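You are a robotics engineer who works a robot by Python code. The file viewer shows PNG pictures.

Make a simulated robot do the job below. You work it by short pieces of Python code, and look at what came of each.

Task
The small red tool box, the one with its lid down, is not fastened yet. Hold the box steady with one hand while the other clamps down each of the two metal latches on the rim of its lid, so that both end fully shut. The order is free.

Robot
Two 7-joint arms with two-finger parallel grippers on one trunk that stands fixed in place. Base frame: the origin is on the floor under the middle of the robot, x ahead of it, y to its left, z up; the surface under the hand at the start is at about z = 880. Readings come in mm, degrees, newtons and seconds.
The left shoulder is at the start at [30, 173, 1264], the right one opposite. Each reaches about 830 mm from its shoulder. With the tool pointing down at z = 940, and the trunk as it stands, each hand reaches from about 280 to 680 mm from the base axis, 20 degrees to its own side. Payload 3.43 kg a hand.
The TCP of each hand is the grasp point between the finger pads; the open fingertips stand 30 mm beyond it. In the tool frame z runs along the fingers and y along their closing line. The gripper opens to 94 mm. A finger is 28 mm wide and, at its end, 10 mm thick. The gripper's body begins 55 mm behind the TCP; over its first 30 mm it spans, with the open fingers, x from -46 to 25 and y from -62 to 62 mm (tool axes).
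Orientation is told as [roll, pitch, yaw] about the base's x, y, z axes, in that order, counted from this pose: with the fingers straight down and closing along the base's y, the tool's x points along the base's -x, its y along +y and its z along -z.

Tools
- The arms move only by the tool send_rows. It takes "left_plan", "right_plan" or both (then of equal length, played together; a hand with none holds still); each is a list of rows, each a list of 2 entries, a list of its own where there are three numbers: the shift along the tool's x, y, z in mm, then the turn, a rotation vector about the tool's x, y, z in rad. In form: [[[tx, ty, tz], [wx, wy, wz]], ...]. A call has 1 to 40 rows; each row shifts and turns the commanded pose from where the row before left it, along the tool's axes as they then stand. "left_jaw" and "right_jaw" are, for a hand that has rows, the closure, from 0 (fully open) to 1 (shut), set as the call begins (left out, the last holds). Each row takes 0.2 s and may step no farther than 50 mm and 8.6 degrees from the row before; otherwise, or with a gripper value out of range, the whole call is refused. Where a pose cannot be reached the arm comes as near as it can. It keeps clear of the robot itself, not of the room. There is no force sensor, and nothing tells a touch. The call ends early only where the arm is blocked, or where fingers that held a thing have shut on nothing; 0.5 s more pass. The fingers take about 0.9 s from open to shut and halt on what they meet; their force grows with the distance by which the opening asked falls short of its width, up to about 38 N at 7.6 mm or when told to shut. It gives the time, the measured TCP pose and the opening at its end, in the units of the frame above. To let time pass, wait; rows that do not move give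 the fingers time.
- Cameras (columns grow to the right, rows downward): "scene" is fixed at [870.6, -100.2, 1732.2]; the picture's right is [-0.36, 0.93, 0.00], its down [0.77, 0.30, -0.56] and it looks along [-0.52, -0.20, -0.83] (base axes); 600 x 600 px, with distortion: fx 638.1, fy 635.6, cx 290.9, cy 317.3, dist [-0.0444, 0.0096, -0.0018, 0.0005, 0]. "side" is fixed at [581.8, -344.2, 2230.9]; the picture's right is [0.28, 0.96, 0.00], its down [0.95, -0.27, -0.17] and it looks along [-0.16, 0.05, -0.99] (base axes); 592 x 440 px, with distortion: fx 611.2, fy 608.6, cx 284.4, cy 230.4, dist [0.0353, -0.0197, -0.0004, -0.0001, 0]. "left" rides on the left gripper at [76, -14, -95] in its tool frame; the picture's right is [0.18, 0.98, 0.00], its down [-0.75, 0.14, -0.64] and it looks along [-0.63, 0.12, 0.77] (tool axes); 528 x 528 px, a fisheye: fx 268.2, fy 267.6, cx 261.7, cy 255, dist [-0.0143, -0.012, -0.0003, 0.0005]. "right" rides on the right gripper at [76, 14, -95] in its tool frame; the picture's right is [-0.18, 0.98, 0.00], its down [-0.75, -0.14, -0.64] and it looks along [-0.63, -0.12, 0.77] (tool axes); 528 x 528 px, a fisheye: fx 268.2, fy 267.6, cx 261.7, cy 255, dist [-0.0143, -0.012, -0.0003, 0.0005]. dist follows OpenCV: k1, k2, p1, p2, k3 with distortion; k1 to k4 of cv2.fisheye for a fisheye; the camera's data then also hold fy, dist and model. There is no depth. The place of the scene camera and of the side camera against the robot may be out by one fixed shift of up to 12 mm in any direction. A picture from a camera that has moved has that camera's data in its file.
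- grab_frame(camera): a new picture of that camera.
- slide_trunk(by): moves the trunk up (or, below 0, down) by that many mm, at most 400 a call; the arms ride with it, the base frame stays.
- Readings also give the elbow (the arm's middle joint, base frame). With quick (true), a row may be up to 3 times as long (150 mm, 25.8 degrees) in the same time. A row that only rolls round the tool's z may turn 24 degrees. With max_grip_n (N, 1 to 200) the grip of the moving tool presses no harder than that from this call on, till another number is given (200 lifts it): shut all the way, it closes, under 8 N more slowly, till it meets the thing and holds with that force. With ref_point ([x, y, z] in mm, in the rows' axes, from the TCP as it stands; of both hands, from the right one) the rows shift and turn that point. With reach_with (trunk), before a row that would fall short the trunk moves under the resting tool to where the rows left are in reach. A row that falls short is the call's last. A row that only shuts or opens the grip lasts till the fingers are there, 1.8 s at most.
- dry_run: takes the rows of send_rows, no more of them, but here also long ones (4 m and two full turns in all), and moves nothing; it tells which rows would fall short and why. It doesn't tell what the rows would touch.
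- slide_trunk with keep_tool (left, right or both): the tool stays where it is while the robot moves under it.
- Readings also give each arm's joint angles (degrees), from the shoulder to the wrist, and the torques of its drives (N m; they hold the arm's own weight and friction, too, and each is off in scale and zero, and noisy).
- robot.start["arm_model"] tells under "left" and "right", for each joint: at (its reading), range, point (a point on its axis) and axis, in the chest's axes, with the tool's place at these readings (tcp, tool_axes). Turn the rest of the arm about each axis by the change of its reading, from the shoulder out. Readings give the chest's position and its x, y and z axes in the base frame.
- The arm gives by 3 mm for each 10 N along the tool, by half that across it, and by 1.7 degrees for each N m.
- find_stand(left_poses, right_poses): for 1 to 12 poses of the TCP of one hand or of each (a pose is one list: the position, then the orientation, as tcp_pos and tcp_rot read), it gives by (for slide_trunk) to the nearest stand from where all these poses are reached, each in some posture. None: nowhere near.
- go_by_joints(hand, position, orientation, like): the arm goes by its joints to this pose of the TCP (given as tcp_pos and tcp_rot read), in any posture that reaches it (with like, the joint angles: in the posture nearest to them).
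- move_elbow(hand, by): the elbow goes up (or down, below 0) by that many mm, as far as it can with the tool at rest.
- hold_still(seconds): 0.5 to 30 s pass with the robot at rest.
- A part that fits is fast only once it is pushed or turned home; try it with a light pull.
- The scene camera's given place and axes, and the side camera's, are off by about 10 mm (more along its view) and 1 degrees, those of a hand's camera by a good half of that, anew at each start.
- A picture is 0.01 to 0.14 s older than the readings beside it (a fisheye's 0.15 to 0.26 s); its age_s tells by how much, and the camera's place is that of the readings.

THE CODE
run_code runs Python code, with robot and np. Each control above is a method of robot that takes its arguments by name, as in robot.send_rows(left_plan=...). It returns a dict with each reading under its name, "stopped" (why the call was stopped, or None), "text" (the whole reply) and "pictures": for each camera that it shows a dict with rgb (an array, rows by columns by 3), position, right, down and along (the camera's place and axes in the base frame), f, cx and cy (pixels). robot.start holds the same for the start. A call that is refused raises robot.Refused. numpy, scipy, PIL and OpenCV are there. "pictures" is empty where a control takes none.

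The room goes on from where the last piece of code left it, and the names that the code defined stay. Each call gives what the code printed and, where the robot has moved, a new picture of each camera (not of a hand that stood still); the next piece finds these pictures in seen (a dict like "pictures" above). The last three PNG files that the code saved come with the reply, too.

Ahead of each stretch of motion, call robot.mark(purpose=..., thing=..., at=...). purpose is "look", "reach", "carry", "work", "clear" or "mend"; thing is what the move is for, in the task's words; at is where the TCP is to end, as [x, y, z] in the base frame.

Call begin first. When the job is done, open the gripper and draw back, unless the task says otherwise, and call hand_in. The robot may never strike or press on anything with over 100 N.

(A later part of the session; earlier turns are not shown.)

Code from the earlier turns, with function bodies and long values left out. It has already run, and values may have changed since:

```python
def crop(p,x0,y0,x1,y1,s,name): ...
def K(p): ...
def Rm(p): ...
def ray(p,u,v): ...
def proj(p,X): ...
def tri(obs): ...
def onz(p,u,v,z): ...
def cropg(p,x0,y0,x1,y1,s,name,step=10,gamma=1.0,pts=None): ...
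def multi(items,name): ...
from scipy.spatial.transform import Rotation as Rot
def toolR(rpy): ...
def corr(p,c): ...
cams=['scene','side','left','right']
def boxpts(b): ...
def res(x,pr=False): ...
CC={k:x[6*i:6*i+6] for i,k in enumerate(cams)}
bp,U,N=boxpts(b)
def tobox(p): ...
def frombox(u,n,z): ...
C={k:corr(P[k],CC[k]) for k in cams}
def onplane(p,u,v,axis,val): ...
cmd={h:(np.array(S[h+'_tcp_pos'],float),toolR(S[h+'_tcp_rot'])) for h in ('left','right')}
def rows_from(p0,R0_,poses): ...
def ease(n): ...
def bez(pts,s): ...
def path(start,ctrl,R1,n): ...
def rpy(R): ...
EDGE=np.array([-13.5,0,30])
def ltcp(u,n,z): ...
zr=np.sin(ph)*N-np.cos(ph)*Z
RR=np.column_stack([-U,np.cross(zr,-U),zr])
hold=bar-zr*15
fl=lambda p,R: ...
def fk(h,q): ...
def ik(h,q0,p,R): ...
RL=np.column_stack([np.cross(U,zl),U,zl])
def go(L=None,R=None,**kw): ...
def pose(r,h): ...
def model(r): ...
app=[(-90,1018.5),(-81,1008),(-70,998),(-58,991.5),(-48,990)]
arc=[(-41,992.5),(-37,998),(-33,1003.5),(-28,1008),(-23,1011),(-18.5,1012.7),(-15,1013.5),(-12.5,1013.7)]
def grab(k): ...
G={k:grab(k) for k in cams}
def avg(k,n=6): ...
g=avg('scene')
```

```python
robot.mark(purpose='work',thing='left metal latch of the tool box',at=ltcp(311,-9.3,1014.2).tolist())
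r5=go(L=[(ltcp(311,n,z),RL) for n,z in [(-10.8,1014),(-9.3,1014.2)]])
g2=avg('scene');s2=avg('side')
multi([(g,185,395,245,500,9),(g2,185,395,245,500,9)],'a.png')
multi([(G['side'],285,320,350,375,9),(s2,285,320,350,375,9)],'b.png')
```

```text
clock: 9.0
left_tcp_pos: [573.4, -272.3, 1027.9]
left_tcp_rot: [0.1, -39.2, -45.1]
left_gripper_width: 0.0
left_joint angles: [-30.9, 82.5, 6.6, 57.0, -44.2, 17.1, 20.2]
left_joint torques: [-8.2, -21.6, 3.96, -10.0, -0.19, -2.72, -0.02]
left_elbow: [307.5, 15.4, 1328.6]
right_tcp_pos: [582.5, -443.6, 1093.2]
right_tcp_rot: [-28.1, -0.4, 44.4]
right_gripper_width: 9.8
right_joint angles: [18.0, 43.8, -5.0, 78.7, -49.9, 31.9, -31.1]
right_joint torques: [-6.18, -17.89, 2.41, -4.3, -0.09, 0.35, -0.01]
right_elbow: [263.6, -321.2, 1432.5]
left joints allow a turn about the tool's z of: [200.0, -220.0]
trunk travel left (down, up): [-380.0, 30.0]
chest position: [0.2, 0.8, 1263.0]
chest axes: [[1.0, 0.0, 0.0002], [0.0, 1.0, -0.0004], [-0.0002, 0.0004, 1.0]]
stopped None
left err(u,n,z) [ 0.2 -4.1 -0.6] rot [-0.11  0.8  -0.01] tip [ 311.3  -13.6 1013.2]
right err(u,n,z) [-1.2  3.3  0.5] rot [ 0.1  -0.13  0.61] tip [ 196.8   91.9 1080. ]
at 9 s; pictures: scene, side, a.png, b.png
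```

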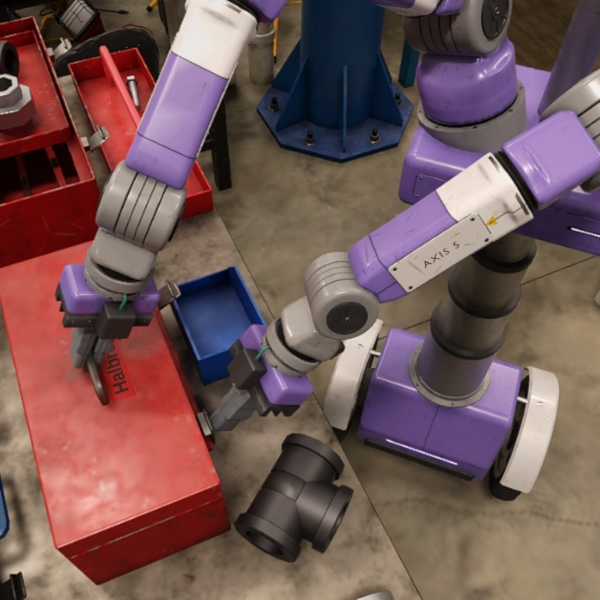

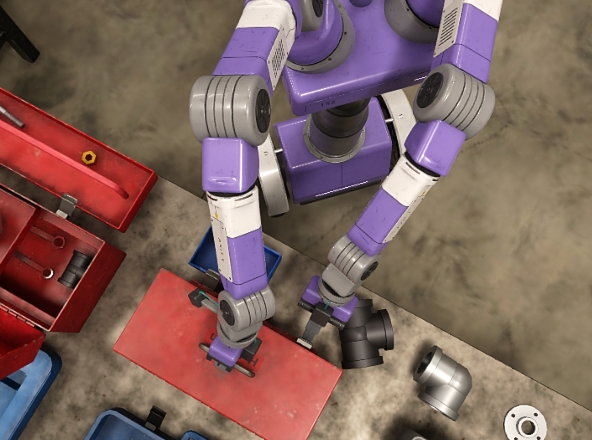

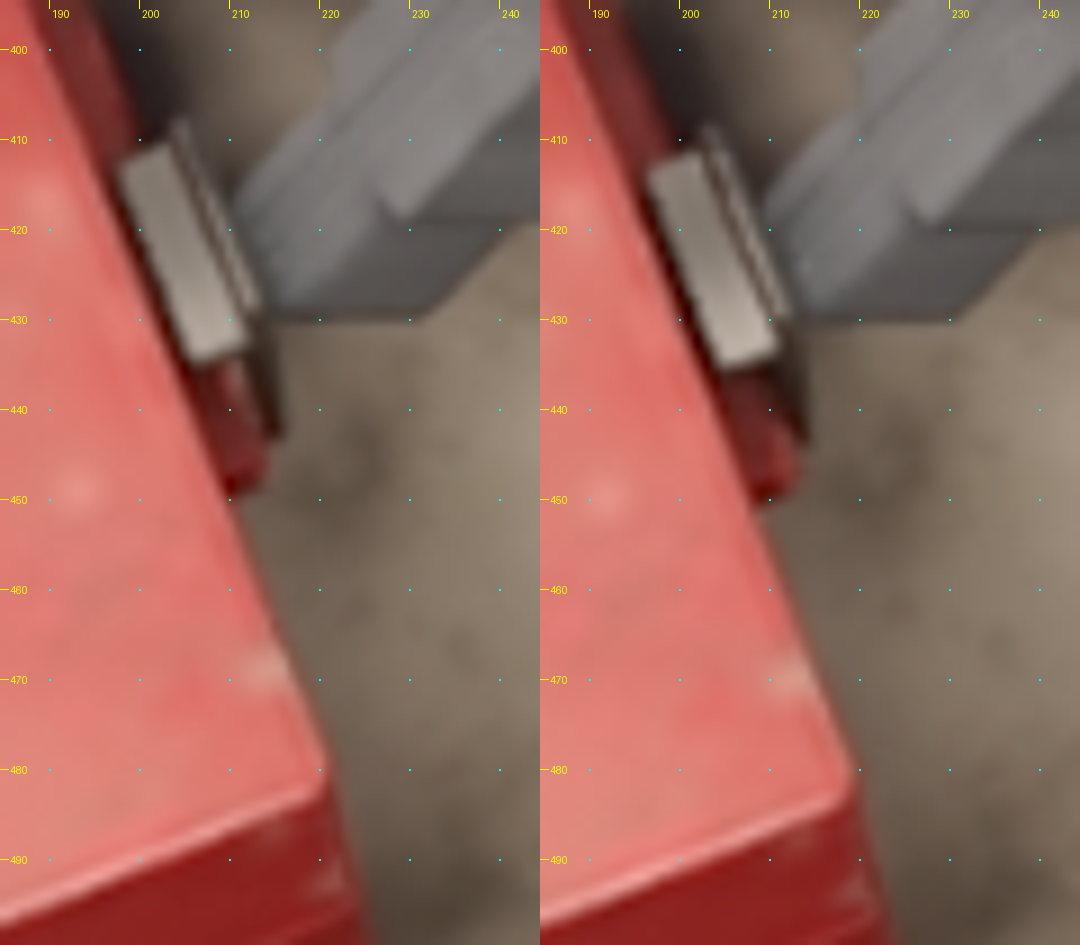

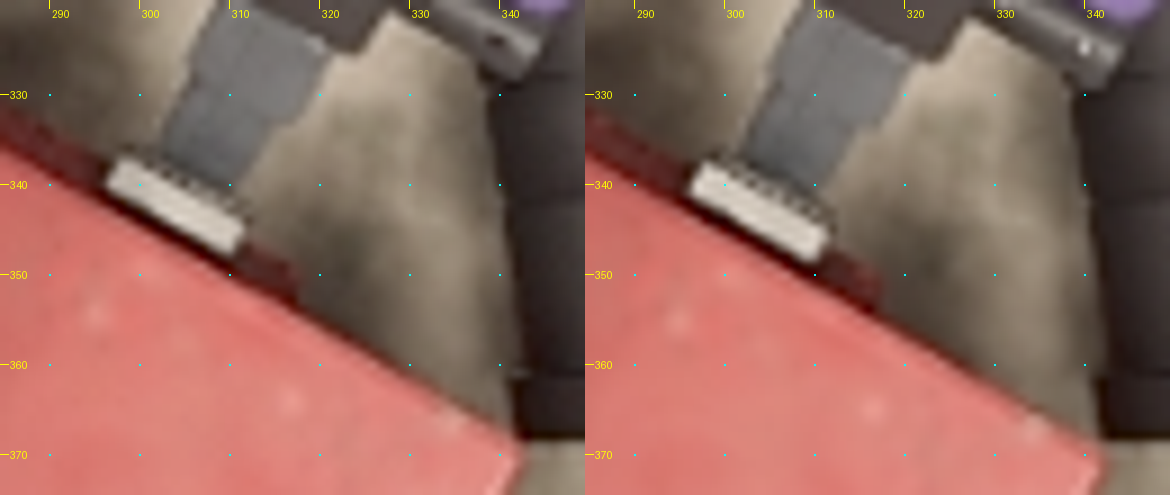

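```python
rr=avg('right')
multi([(rr,405,260,465,320,12,[frombox(295,n,z) for n in (-12,) for z in (986,996,1006,1016,1026)])],'a.png')
def segd(a,b,c,d):
    t=np.linspace(0,1,60)[:,None];return np.linalg.norm((a+(b-a)*t)[:,None]-(c+(d-c)*t)[None],axis=2).min()
pr,_=fk('right',r5['right_joint angles'])
trav=[(311,-16,1013.5),(309,-30,1012),(300,-45,1010),(280,-57,1008),(252,-63,1006),(220,-65,1004),(188,-66,1002),(157,-66,1000),(130,-66,997),(108,-65,994.5),(94,-62,992.5),(87.5,-56,991),(86,-48,990.5)]
arc1=[(86,n,z) for n,z in [(-41,993),(-37,998.5),(-33,1004.5),(-28,1009),(-23,1012.5),(-18.5,1014.3),(-15,1015),(-12,1015.3),(-9.8,1015.5)]]
q=np.array(r5['left_joint angles'])
for a in trav+arc1:
    q=ik('left',q,ltcp(*a),RL);pl,_=fk('left',q)
    print(a,q.round(),pl[3].round(),[round(segd(pl[i],pl[j],pr[k],pr[l])) for i,j in ((1,3),(3,5)) for k,l in ((0,1),(1,3),(3,5))])
print(robot.dry_run(left_plan=rows_from(*cmd['left'],[(ltcp(*a),RL) for a in trav+arc1]))['text'])
```

```text
(311, -16, 1013.5) [-31.  81.   5.  59. -44.  15.  22.] [ 305.   17. 1334.] [297, 303, 351, 341, 297, 219]
(309, -30, 1012) [-33.  79.   1.  65. -44.  11.  25.] [ 300.   16. 1350.] [298, 302, 346, 340, 291, 228]
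(300, -45, 1010) [-37.  77.  -4.  71. -43.   6.  29.] [ 288.    7. 1367.] [295, 290, 333, 330, 277, 235]
(280, -57, 1008) [-43.  76. -10.  76. -40.   2.  32.] [ 270.  -12. 1379.] [284, 266, 312, 309, 252, 234]
(252, -63, 1006) [-49.  76. -14.  79. -37.  -0.  35.] [ 249.  -33. 1384.] [267, 238, 290, 283, 223, 227]
(220, -65, 1004) [-54.  78. -17.  79. -34.  -1.  38.] [ 227.  -54. 1384.] [246, 210, 272, 255, 193, 219]
(188, -66, 1002) [-59.  79. -18.  79. -31.  -1.  41.] [ 206.  -72. 1381.] [226, 185, 259, 229, 166, 213]
(157, -66, 1000) [-63.  81. -19.  77. -29.   1.  43.] [ 187.  -87. 1375.] [206, 163, 252, 206, 141, 208]
(130, -66, 997) [-66.  83. -20.  75. -27.   2.  45.] [ 171.  -99. 1368.] [188, 145, 248, 185, 122, 207]
(108, -65, 994.5) [-69.  85. -20.  73. -26.   4.  46.] [ 160. -107. 1361.] [173, 132, 248, 170, 107, 207]
(94, -62, 992.5) [-70.  86. -20.  70. -26.   6.  47.] [ 155. -112. 1354.] [165, 124, 248, 161, 100, 208]
(87.5, -56, 991) [-69.  88. -19.  67. -26.   7.  46.] [ 156. -113. 1347.] [162, 122, 248, 159, 100, 208]
(86, -48, 990.5) [-68.  89. -18.  64. -26.   9.  45.] [ 162. -113. 1339.] [163, 123, 249, 161, 105, 206]
(86, -41, 993) [-67.  89. -17.  61. -26.  11.  44.] [ 167. -111. 1335.] [165, 126, 250, 165, 109, 202]
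(86, -37, 998.5) [-66.  89. -16.  60. -26.  13.  43.] [ 171. -110. 1335.] [168, 129, 250, 168, 111, 197]
(86, -33, 1004.5) [-65.  89. -15.  58. -27.  14.  42.] [ 173. -108. 1335.] [171, 132, 250, 172, 113, 191]
(86, -28, 1009) [-65.  89. -14.  56. -27.  16.  41.] [ 177. -107. 1333.] [174, 134, 250, 174, 115, 186]
(86, -23, 1012.5) [-64.  90. -13.  54. -27.  17.  40.] [ 180. -106. 1330.] [175, 136, 251, 176, 118, 182]
(86, -18.5, 1014.3) [-63.  90. -12.  52. -27.  19.  39.] [ 183. -105. 1325.] [176, 138, 253, 178, 121, 179]
(86, -15, 1015) [-62.  91. -11.  50. -27.  20.  38.] [ 185. -105. 1321.] [177, 139, 254, 178, 123, 177]
(86, -12, 1015.3) [-62.  92. -11.  49. -27.  21.  38.] [ 187. -105. 1317.] [177, 140, 255, 179, 125, 176]
(86, -9.8, 1015.5) [-62.  92. -10.  47. -27.  21.  37.] [ 188. -105. 1314.] [177, 141, 256, 179, 127, 175]
every row is in reach
at 9 s; pictures: scene, side, a.png
```

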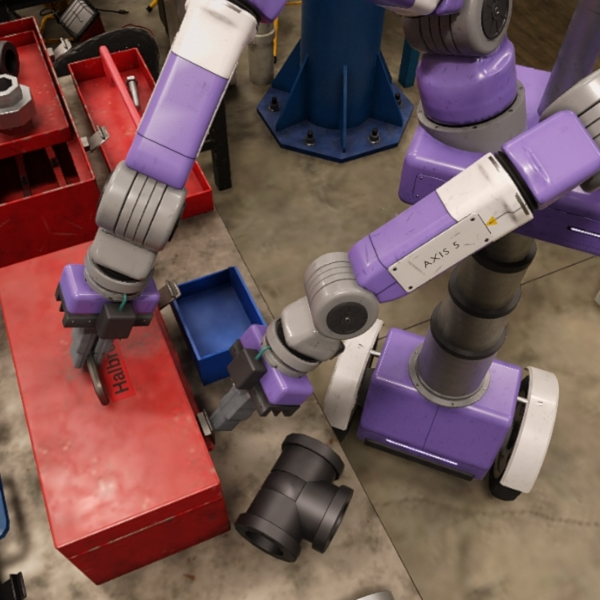

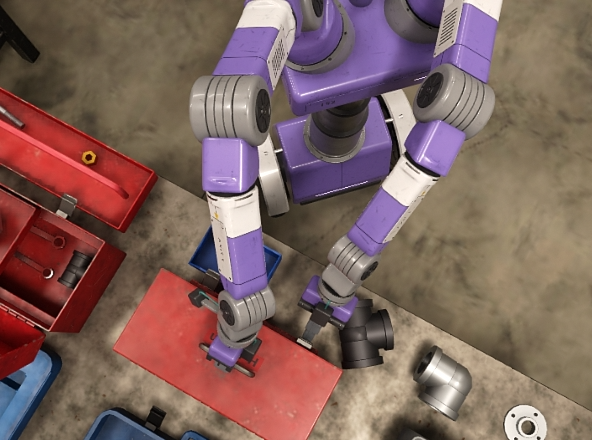

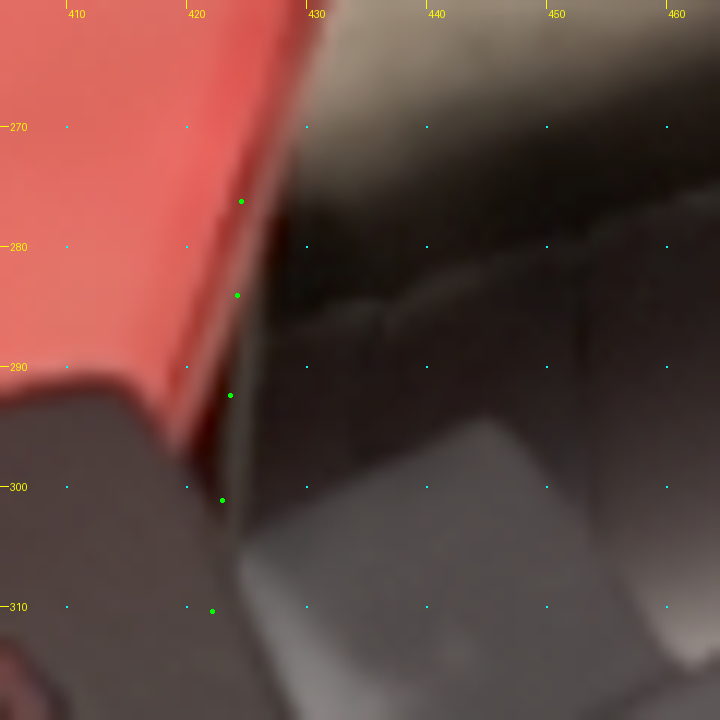

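```python
def lpose(u,n,z,lean):
    R=Rot.from_rotvec(-N*np.radians(lean)).as_matrix()@RL
    return frombox(u,n,z)-R@EDGE,R
trav=[(311,-16,1013.5,0),(309,-30,1012,0.5),(300,-45,1010,1.5),(280,-57,1008,3),(252,-63,1006,5),(220,-65,1004,7),(188,-66,1002,9),(157,-66,1000,11),(130,-65,997.5,12.5),(108,-63,995,13.5),(94,-60,993,14),(88,-55,991.5,14)]
arc1=[(87,n,z,14) for n,z in [(-48,990.5),(-41,993),(-37,998.5),(-33,1004.5),(-28,1009),(-23,1012.5),(-18.5,1014.3),(-15,1015),(-12,1015.3),(-9.5,1015.5)]]
q=np.array(r5['left_joint angles']);ds=[]
for a in trav+arc1:
    q=ik('left',q,*lpose(*a));pl,_=fk('left',q)
    ds.append(min(segd(pl[i],pl[j],pr[k],pr[l]) for i,j in ((1,3),(3,5)) for k,l in ((0,1),(1,3),(3,5))))
print(np.round(ds),q.round())
t=robot.dry_run(left_plan=rows_from(*cmd['left'],[lpose(*a) for a in trav+arc1]))['text'];print(t)
if min(ds)>112 and 'every row' in t:
    robot.mark(purpose='reach',thing='right metal latch of the tool box',at=lpose(*trav[-1])[0].tolist())
    r6=go(L=[lpose(*a) for a in trav])
    G={k:grab(k) for k in cams};M=model(r6)
    multi([(G['scene'],140,255,230,335,7,M),(G['scene'],185,395,245,460,9)],'a.png')
    cropg(G['left'],160,120,528,320,3,'b.png',step=20,gamma=.6,pts=M)
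```

```text
[219. 229. 237. 239. 234. 226. 208. 190. 174. 161. 154. 152. 155. 159.
 160. 161. 163. 165. 166. 168. 170. 170.] [-51.  89.   4.  52. -30.  14.  35.]
every row is in reach
clock: 11.9
left_tcp_pos: [389.0, -399.3, 1005.3]
left_tcp_rot: [-17.9, -38.5, -33.8]
left_gripper_width: 0.0
left_joint angles: [-57.0, 84.3, -6.3, 70.0, -27.8, 0.8, 41.9]
left_joint torques: [-4.57, -18.82, 0.77, -5.28, -0.13, -0.94, -0.03]
left_elbow: [208.2, -81.0, 1351.5]
right_tcp_pos: [582.5, -443.6, 1093.2]
right_tcp_rot: [-28.1, -0.4, 44.4]
right_gripper_width: 9.8
right_joint angles: [17.8, 43.6, -5.1, 79.0, -50.0, 31.9, -30.9]
right_joint torques: [-5.21, -16.99, 2.66, -4.23, -0.06, -0.04, -0.15]
right_elbow: [264.1, -318.8, 1433.1]
left joints allow a turn about the tool's z of: [350.0, -320.0]
trunk travel left (down, up): [-380.0, 30.0]
chest position: [0.8, 0.0, 1263.0]
chest axes: [[1.0, 0.0, -0.0003], [0.0, 1.0, 0.0003], [0.0003, -0.0003, 1.0]]
stopped None
left err(u,n,z) [-0.5  1.5 -0.1] rot [-0.03  0.12  0.09] tip [ 87.4 -53.5 991.4]
right err(u,n,z) [-1.2  3.3  0.5] rot [ 0.1  -0.13  0.61] tip [ 196.8   91.9 1080. ]
at 12 s; pictures: scene, left, side, a.png, b.png
```

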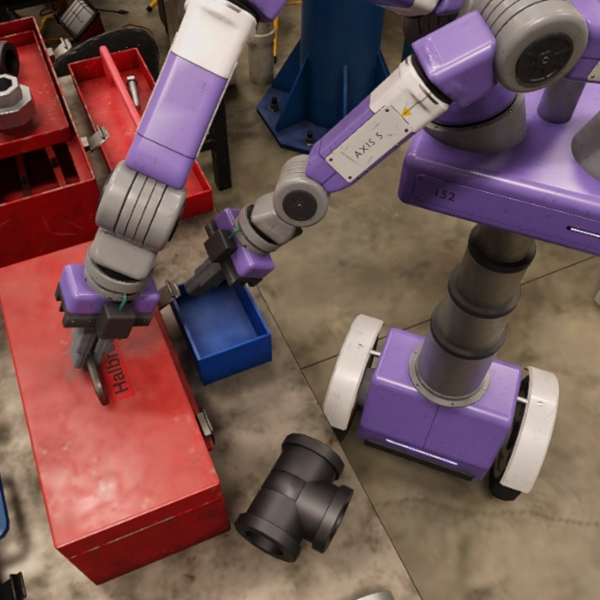

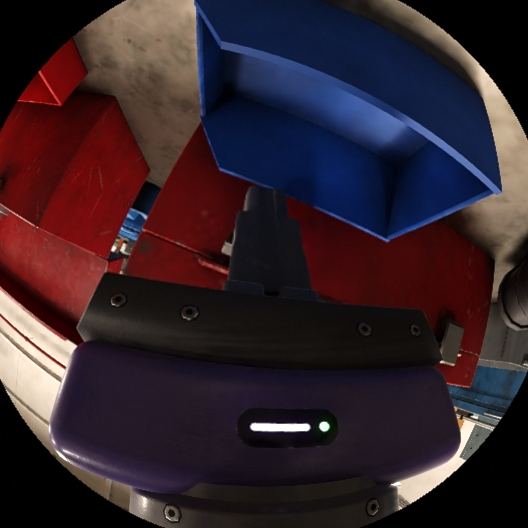

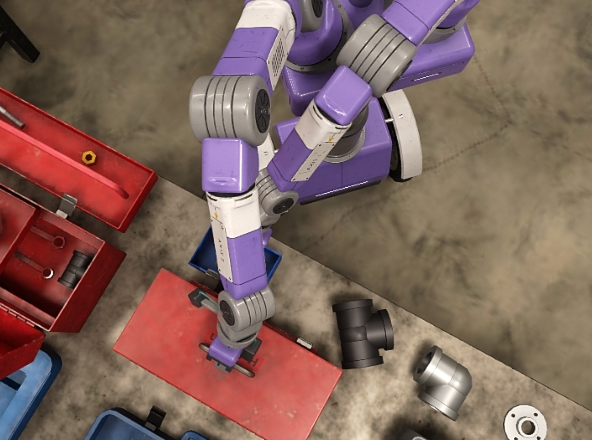

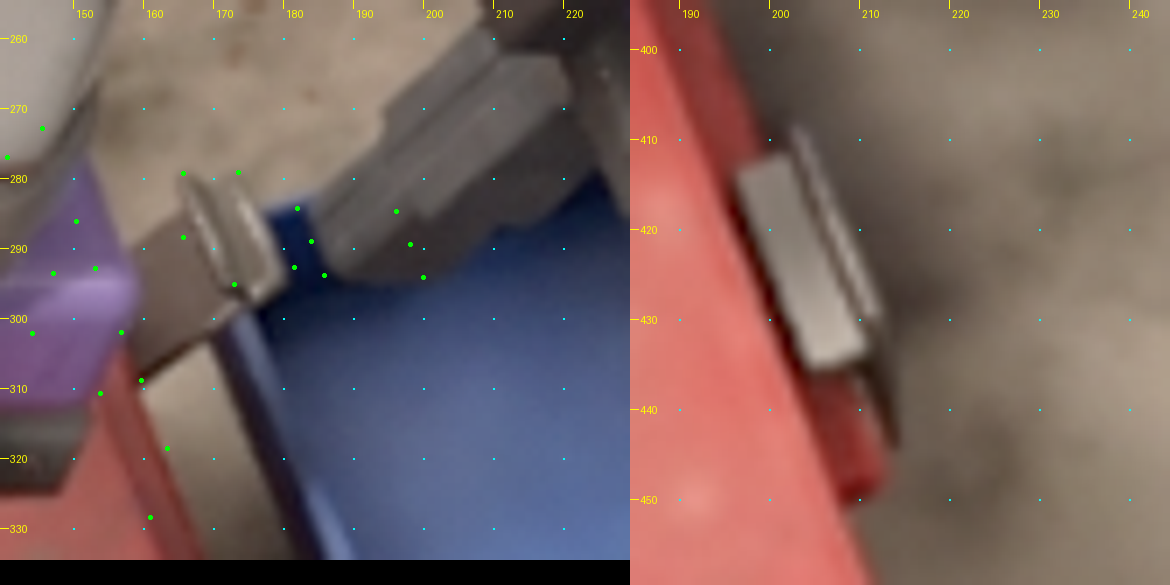

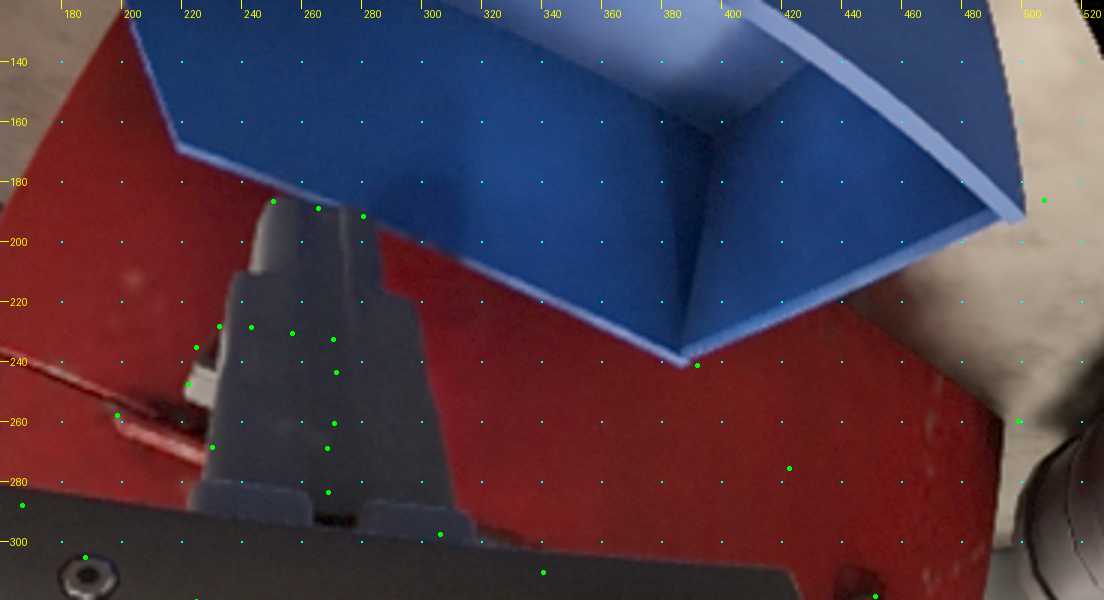

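```python
arc1[-1]=(87,-9.0,1015.5,14)
robot.mark(purpose='work',thing='right metal latch of the tool box',at=lpose(*arc1[-1])[0].tolist())
r7=go(L=[lpose(*a) for a in arc1])
G={k:avg(k,4) for k in cams};M=model(r7)
multi([(G['scene'],135,260,205,330,9),(G['side'],180,255,250,325,8)],'a.png')
cropg(G['left'],160,160,340,310,6,'b.png',step=20,gamma=.6)
```

```text
clock: 14.4
left_tcp_pos: [417.3, -429.6, 1026.3]
left_tcp_rot: [-17.4, -37.9, -34.2]
left_gripper_width: 0.0
left_joint angles: [-49.9, 89.6, 6.4, 52.4, -36.0, 15.8, 37.8]
left_joint torques: [-3.86, -23.29, 2.05, -10.96, -0.47, -2.69, 0.0]
left_elbow: [235.9, -69.6, 1320.0]
right_tcp_pos: [583.1, -443.3, 1093.8]
right_tcp_rot: [-28.4, -0.2, 44.8]
right_gripper_width: 9.8
right_joint angles: [17.8, 43.9, -5.3, 78.7, -50.4, 31.5, -30.9]
right_joint torques: [-6.35, -15.96, 3.16, -2.75, 0.41, 0.9, 0.0]
right_elbow: [264.8, -317.8, 1433.9]
left joints allow a turn about the tool's z of: [230.0, -190.0]
trunk travel left (down, up): [-380.0, 30.0]
chest position: [0.5, 0.4, 1263.4]
chest axes: [[1.0, 0.0, 0.0], [0.0, 1.0, 0.0], [0.0, 0.0, 1.0]]
stopped None
left err(u,n,z) [-0.9 -3.1 -3.1] rot [-0.28  0.79  0.21] tip [  86.1  -12.3 1012. ]
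right err(u,n,z) [-0.6  3.5  1.1] rot [ 0.4  -0.14  0.17] tip [ 197.4   92.1 1080.6]
at 14 s; pictures: scene, left, side, a.png, b.png
```

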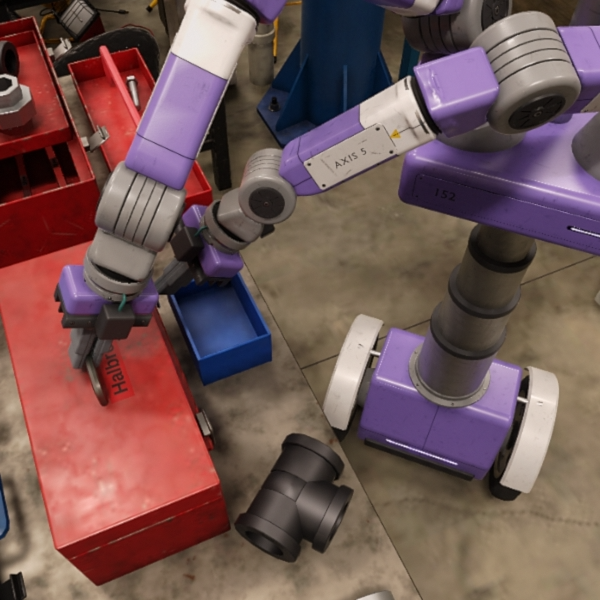

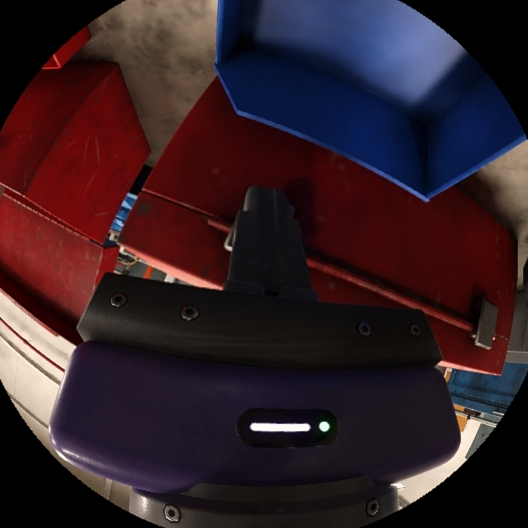

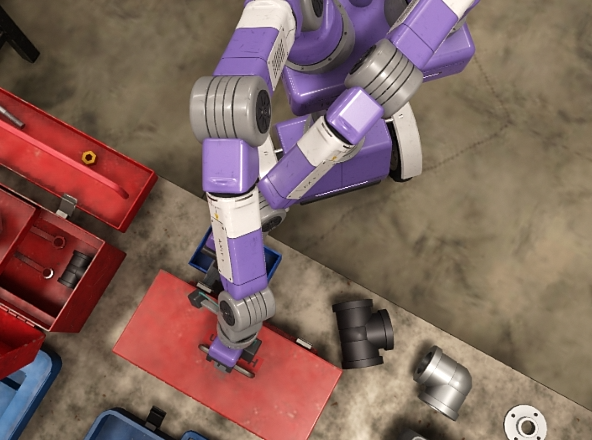

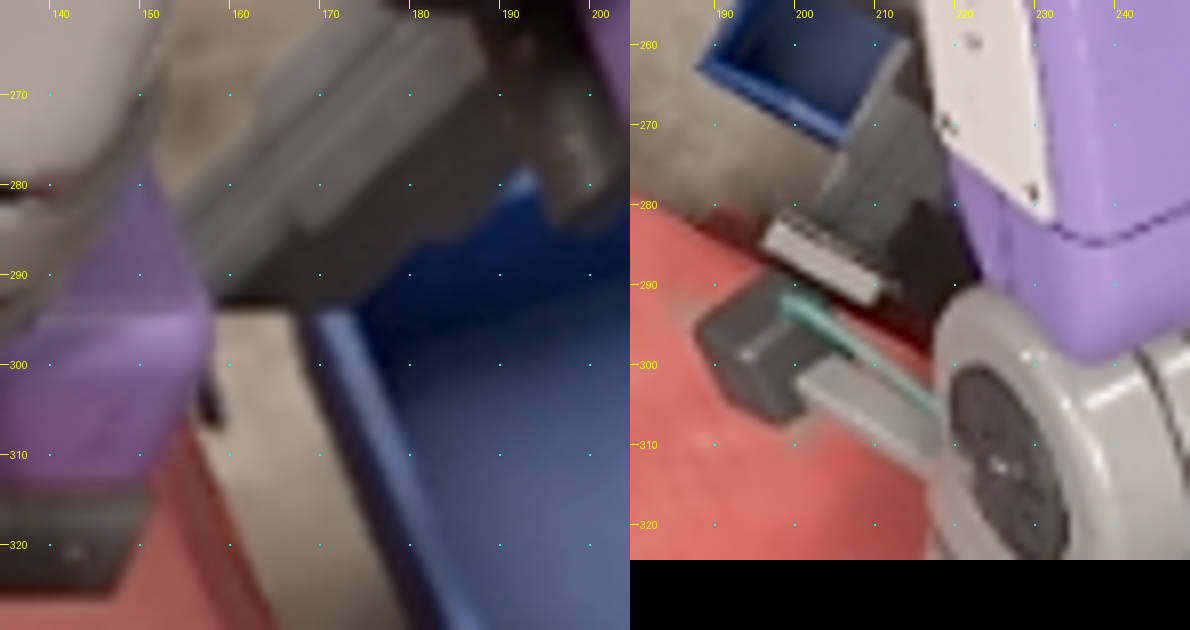

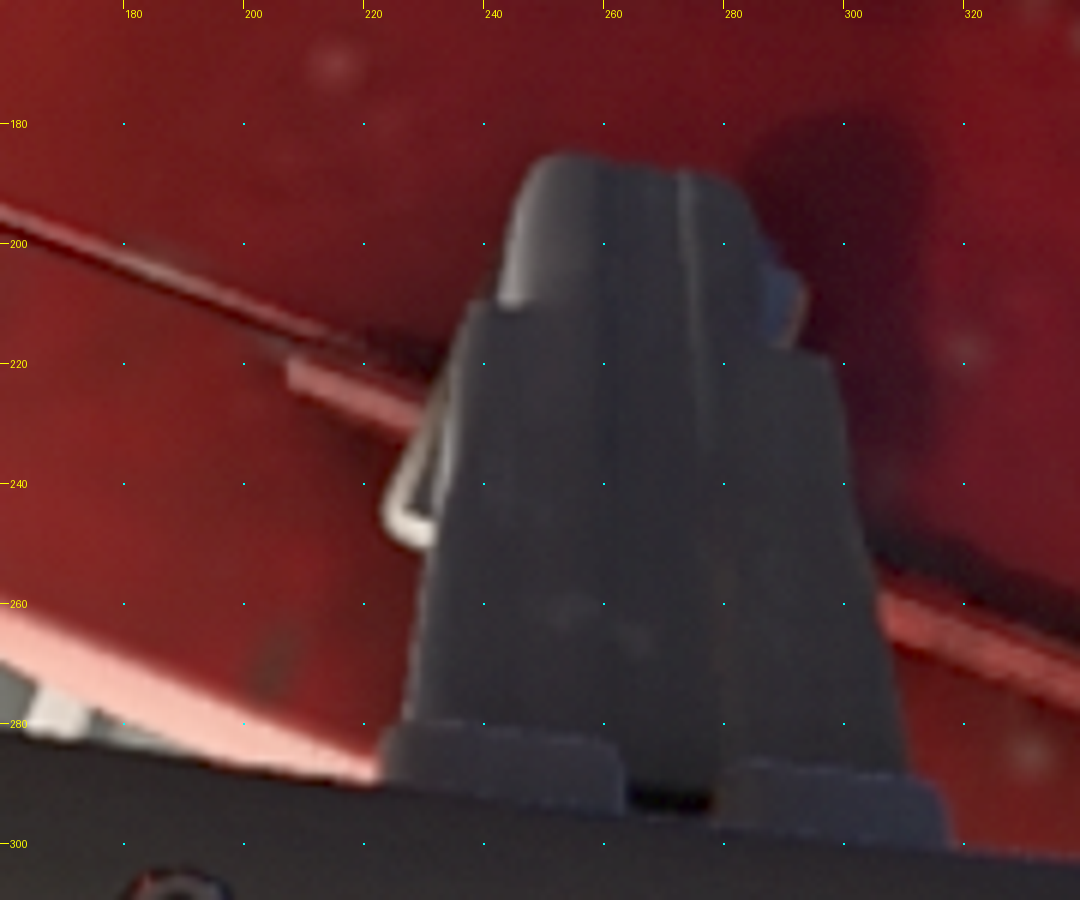

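```python
from scipy.ndimage import map_coordinates
def prof(p,us,ns,z):
    pts=np.array([[frombox(u,n,z) for u in us] for n in ns]);uv=proj(p,pts.reshape(-1,3))
    return np.stack([map_coordinates(p['rgb'][...,c].astype(float),[uv[:,1],uv[:,0]],order=1).reshape(len(ns),-1).mean(1) for c in range(3)],1)
def hookcheck(p):
    ns=np.arange(-16,8,.25);out={}
    for nm,u0 in (('right',86),('left',310)):
        f=prof(p,np.arange(u0-10,u0+10,.5),ns,1020);gch=f[:,1];i=gch[ns<0].argmax();j=i+gch[i:].argmin();half=(gch[i]+gch[j])/2
        k=i+np.argmax(gch[i:]<half);k0=i-np.argmax(gch[i::-1]<(gch[i]*.7));out[nm]=(ns[k0],ns[k])
    ed=[]
    for u0 in (25,365):
        f=prof(p,np.arange(u0-12,u0+12,.5),ns,1049);c=f[:,0]-f[:,1];ed.append(ns[np.argmax(c>(c[:20].mean()+c[-4:].mean())/2)])
    for nm,u0 in (('right',86),('left',310)): print(nm,out[nm],'vs lid edge',np.array(out[nm])-np.interp(u0,[25,365],ed))
    print('edge',ed)
hookcheck(G['side'])
cropg(G['left'],450,280,520,370,10,'a.png',gamma=.6,pts=[frombox(u,-12,z) for u in (294.5,325.5) for z in (987,1007,1028)])
```

```text
right (np.float64(-9.5), np.float64(-2.25)) vs lid edge [-11.66029412  -4.41029412]
left (np.float64(-9.75), np.float64(-2.5)) vs lid edge [-11.58088235  -4.33088235]
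edge [np.float64(2.25), np.float64(1.75)]
at 14 s; pictures: a.png
```

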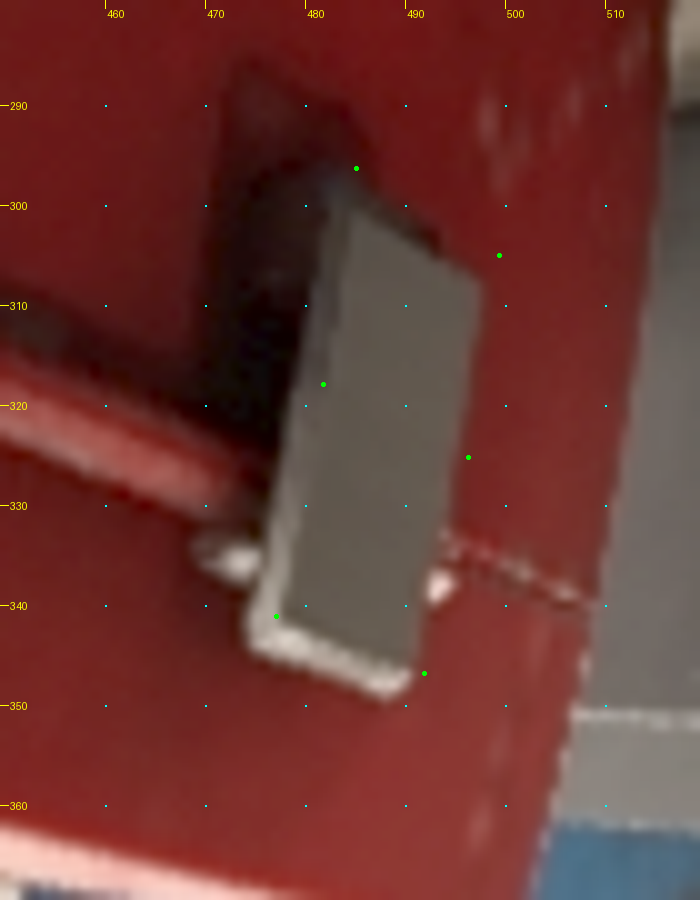

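```python
e=lpose(135,-100,1055,9)
robot.mark(purpose='clear',thing='right metal latch of the tool box',at=e[0].tolist())
r8=go(L=path(cmd['left'],[lpose(90,-60,1022,14)[0],e[0]],e[1],6))
G={k:avg(k,4) for k in cams};hookcheck(G['side'])
cropg(G['left'],120,130,480,330,3,'a.png',step=20,gamma=.6)
```

```text
clock: 16.0
left_tcp_pos: [389.0, -336.3, 1069.4]
left_tcp_rot: [-12.0, -39.4, -37.3]
left_gripper_width: 0.0
left_joint angles: [-61.8, 69.0, -13.8, 90.0, -33.2, -3.3, 47.4]
left_joint torques: [-4.31, -16.71, 0.23, -6.26, -0.14, -0.67, 0.03]
left_elbow: [185.8, -52.9, 1436.4]
right_tcp_pos: [583.1, -443.2, 1093.8]
right_tcp_rot: [-28.3, -0.2, 44.7]
right_gripper_width: 9.8
right_joint angles: [17.7, 43.7, -5.3, 78.9, -50.4, 31.6, -30.8]
right_joint torques: [-6.05, -16.49, 3.01, -2.95, 0.24, 0.41, 0.0]
right_elbow: [266.5, -319.1, 1432.3]
left joints allow a turn about the tool's z of: [140.0, -300.0]
trunk travel left (down, up): [-380.0, 30.0]
chest position: [0.4, -1.1, 1262.8]
chest axes: [[1.0, 0.0, -0.0006], [0.0, 1.0, 0.0005], [0.0006, -0.0005, 1.0]]
stopped None
left err(u,n,z) [-1.9  1.8  0.3] rot [ 0.1  -0.04 -0.26] tip [ 133.2  -98.1 1055.3]
right err(u,n,z) [-0.5  3.5  1.1] rot [ 0.3  -0.09  0.26] tip [ 197.5   92.  1080.6]
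right (np.float64(-9.75), np.float64(-2.25)) vs lid edge [-11.91029412  -4.41029412]
left (np.float64(-9.75), np.float64(-2.5)) vs lid edge [-11.58088235  -4.33088235]
edge [np.float64(2.25), np.float64(1.75)]
at 16 s; pictures: scene, left, side, a.png
```

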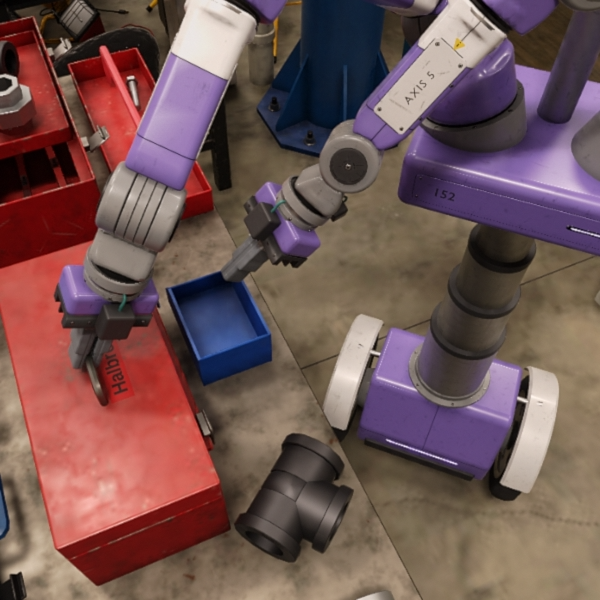

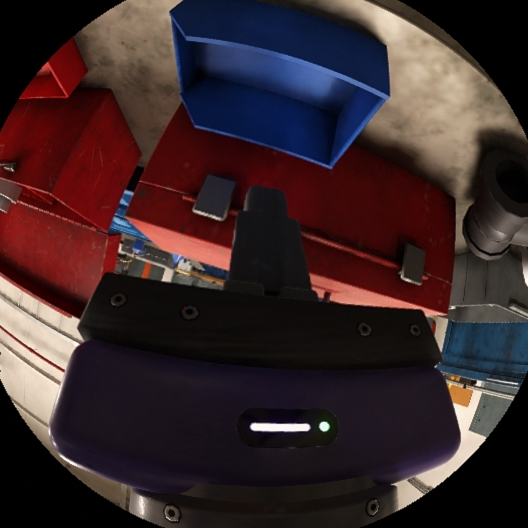

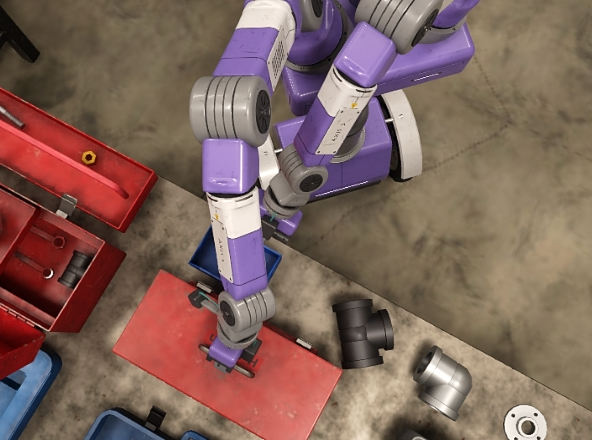

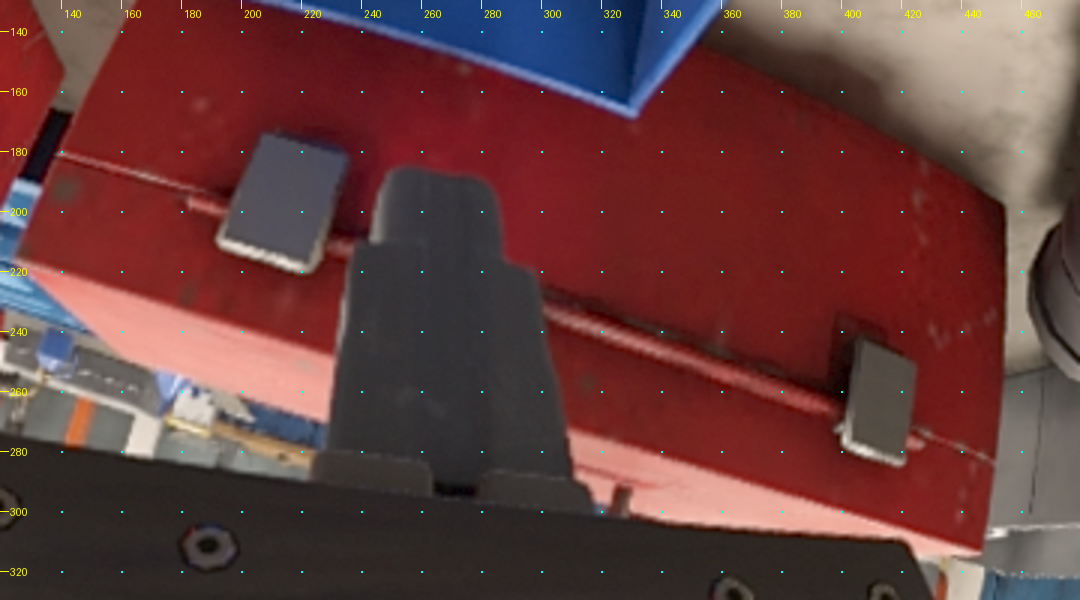

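```python
eR=hold-zr*125; eL=lpose(250,-190,1095,0)
LP=path(cmd['left'],[eL[0]],eL[1],7);RP=path(cmd['right'],[eR],RR,7)
t=robot.dry_run(left_plan=rows_from(*cmd['left'],LP),right_plan=rows_from(*cmd['right'],RP))['text'];print(t)
if 'every row' in t:
    robot.mark(purpose='clear',thing='small red tool box',at=eR.tolist())
    r9=go(R=[cmd['right']],right_jaw=0.71)
    if r9['right_gripper_width']>20:
        r10=go(LP,RP,left_jaw=0.0,right_jaw=0.0)
        G={k:avg(k,4) for k in cams};hookcheck(G['side'])
        multi([(C['scene'],110,220,280,540,3),(G['scene'],110,220,280,540,3)],'a.png')
        cropg(G['right'],300,50,420,300,5,'b.png',step=20,gamma=.7)
```

```text
every row is in reach
clock: 17.1
left_tcp_pos: [387.8, -335.9, 1069.5]
left_tcp_rot: [-11.9, -39.5, -37.3]
left_gripper_width: 0.0
left_joint angles: [-61.7, 69.1, -13.7, 89.8, -33.2, -3.2, 47.3]
left_joint torques: [-4.66, -17.24, -0.38, -5.93, 0.01, -0.77, 0.0]
left_elbow: [185.7, -56.2, 1435.6]
right_tcp_pos: [581.7, -441.0, 1094.0]
right_tcp_rot: [-28.1, -0.1, 44.9]
right_gripper_width: 27.8
right_joint angles: [17.4, 43.5, -5.5, 79.4, -50.5, 31.6, -30.6]
right_joint torques: [-4.16, -16.92, 2.12, -5.39, -0.14, -0.15, 0.01]
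right_elbow: [264.2, -318.0, 1438.1]
right joints allow a turn about the tool's z of: [200.0, -150.0]
trunk travel left (down, up): [-380.0, 30.0]
chest position: [0.2, 0.4, 1264.5]
chest axes: [[1.0, 0.0, 0.0001], [0.0, 1.0, -0.0002], [-0.0001, 0.0002, 1.0]]
stopped None
left err(u,n,z) [-2.4  0.7  0.4] rot [ 0.   -0.14 -0.24] tip [ 132.6  -99.2 1055.4]
right err(u,n,z) [0.  0.9 1.3] rot [ 0.1  -0.1   0.03] tip [ 198.1   89.5 1080.8]
clock: 19.0
left_tcp_pos: [404.1, -191.4, 1111.0]
left_tcp_rot: [0.1, -40.0, -45.4]
left_gripper_width: 93.7
left_joint angles: [-65.9, 53.3, -28.5, 115.5, -34.6, -13.0, 38.3]
left_joint torques: [-4.49, -12.68, -1.45, -4.93, 0.07, -0.57, 0.02]
left_elbow: [157.1, -1.0, 1504.3]
right_tcp_pos: [540.0, -399.7, 1203.8]
right_tcp_rot: [-28.2, -0.1, 44.9]
right_gripper_width: 94.0
right_joint angles: [10.5, 26.2, -4.3, 91.4, -48.9, 40.6, -30.1]
right_joint torques: [-3.54, -13.79, 2.38, -5.59, -0.17, -0.17, 0.01]
right_elbow: [202.5, -300.6, 1506.8]
left joints allow a turn about the tool's z of: [130.0, -310.0]
right joints allow a turn about the tool's z of: [260.0, -150.0]
trunk travel left (down, up): [-380.0, 30.0]
chest position: [0.2, 0.0, 1264.4]
chest axes: [[1.0, 0.0, 0.0], [0.0, 1.0, 0.0001], [0.0, -0.0001, 1.0]]
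stopped None
left err(u,n,z) [-1.7 -0.2  1.7] rot [ 0.08 -0.    0.22] tip [ 248.2 -190.2 1096.7]
right err(u,n,z) [-0.4  0.9  0.7] rot [ 0.2  -0.1   0.03] tip [ 197.7   30.8 1190.6]
right (np.float64(-9.75), np.float64(-2.25)) vs lid edge [-11.91029412  -4.41029412]
left (np.float64(-9.75), np.float64(-2.25)) vs lid edge [-11.58088235  -4.08088235]
edge [np.float64(2.25), np.float64(1.75)]
at 19 s; pictures: scene, right, left, side, a.png, b.png
```

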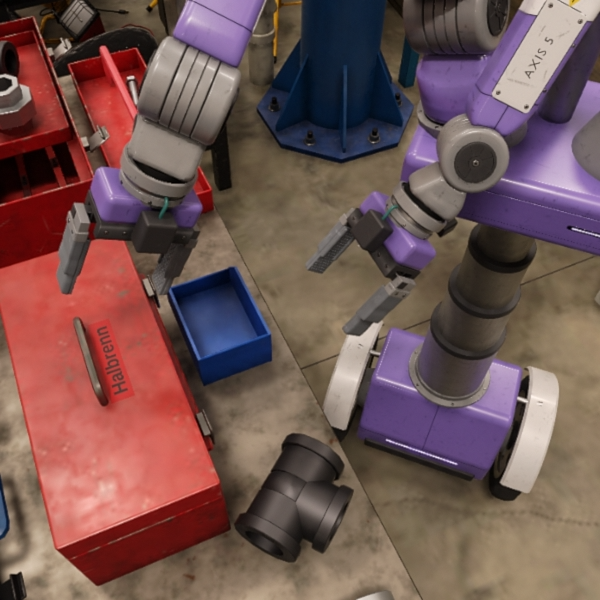

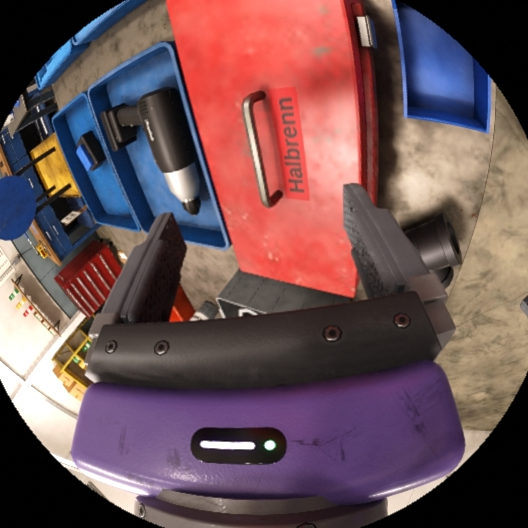

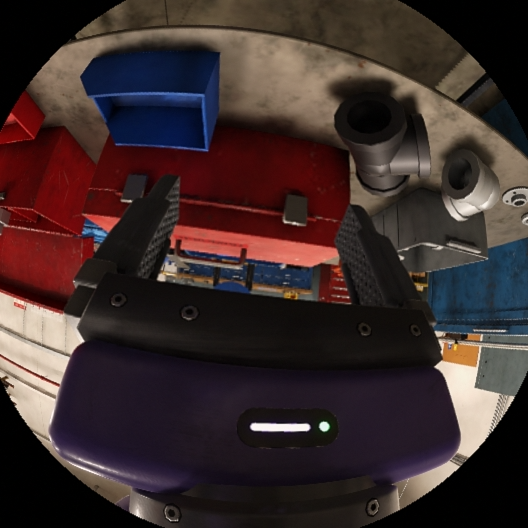

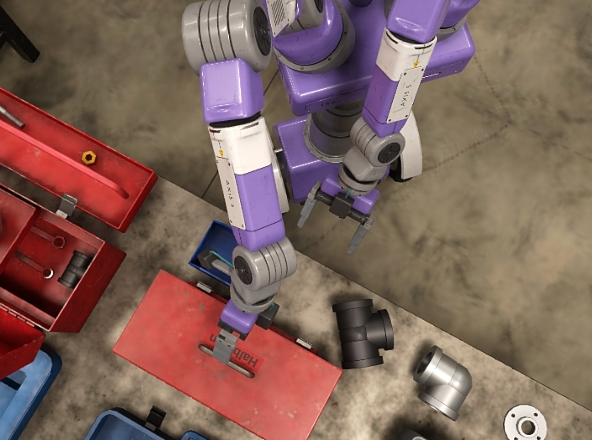

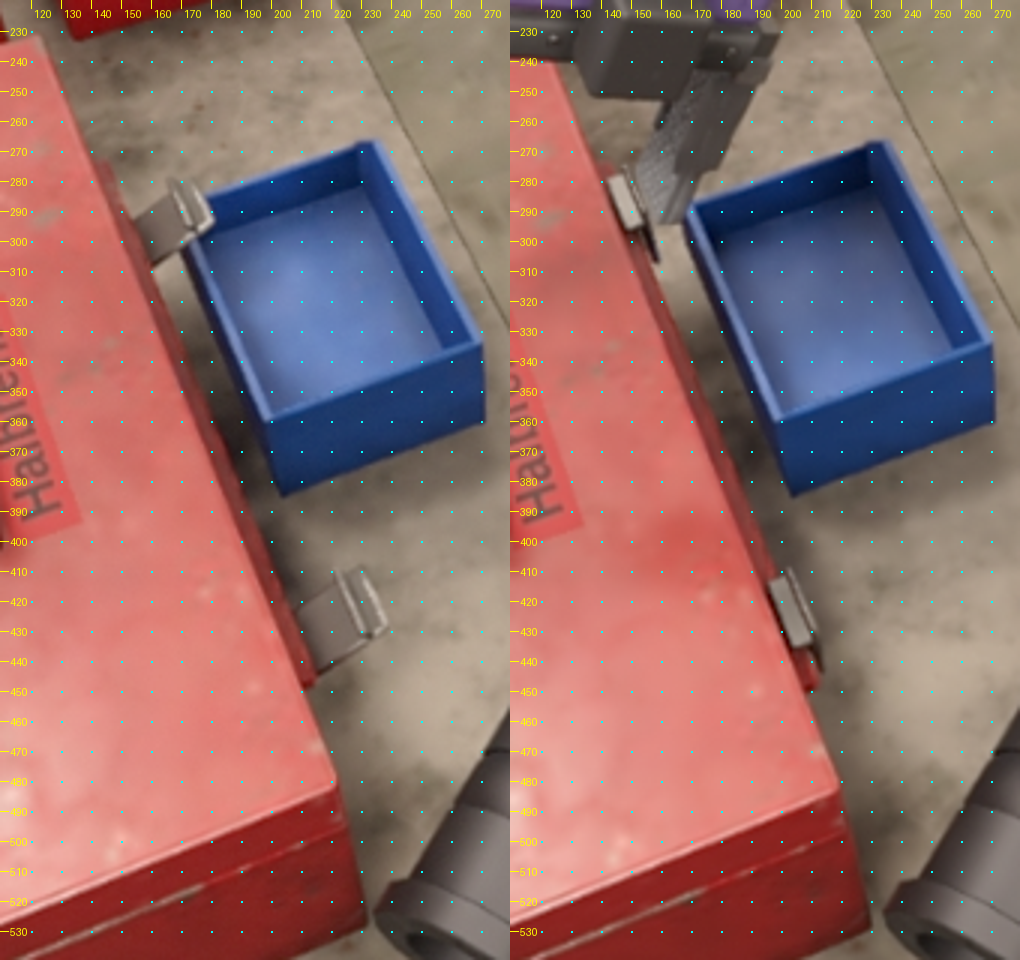

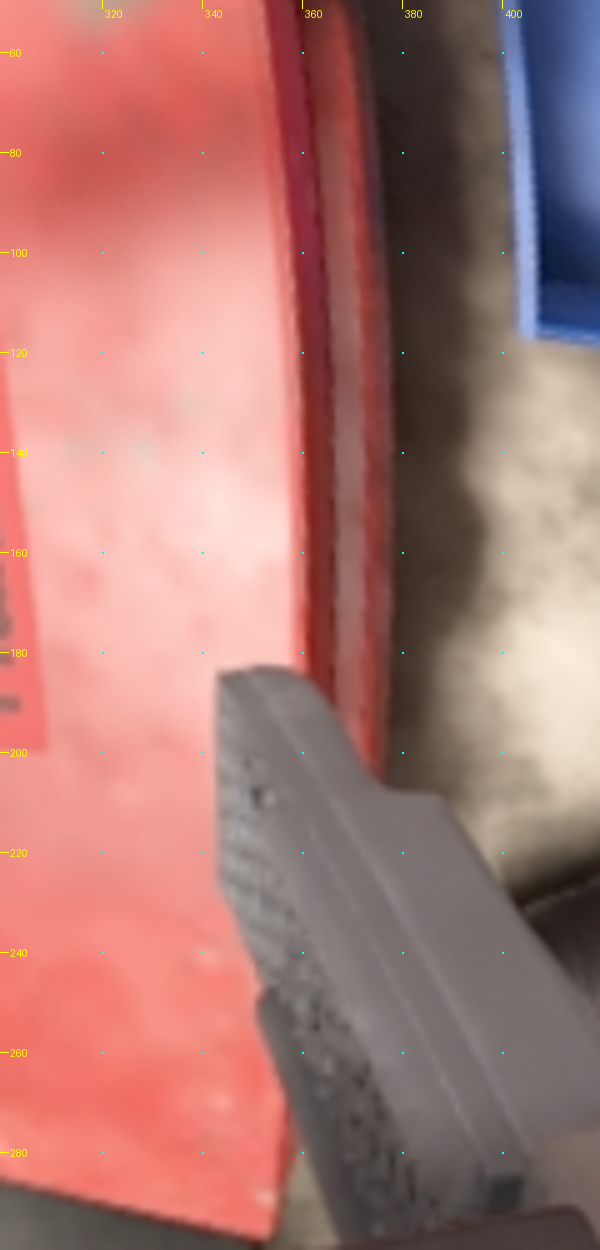

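Request:
hand_in()

```text
Handed in.
```

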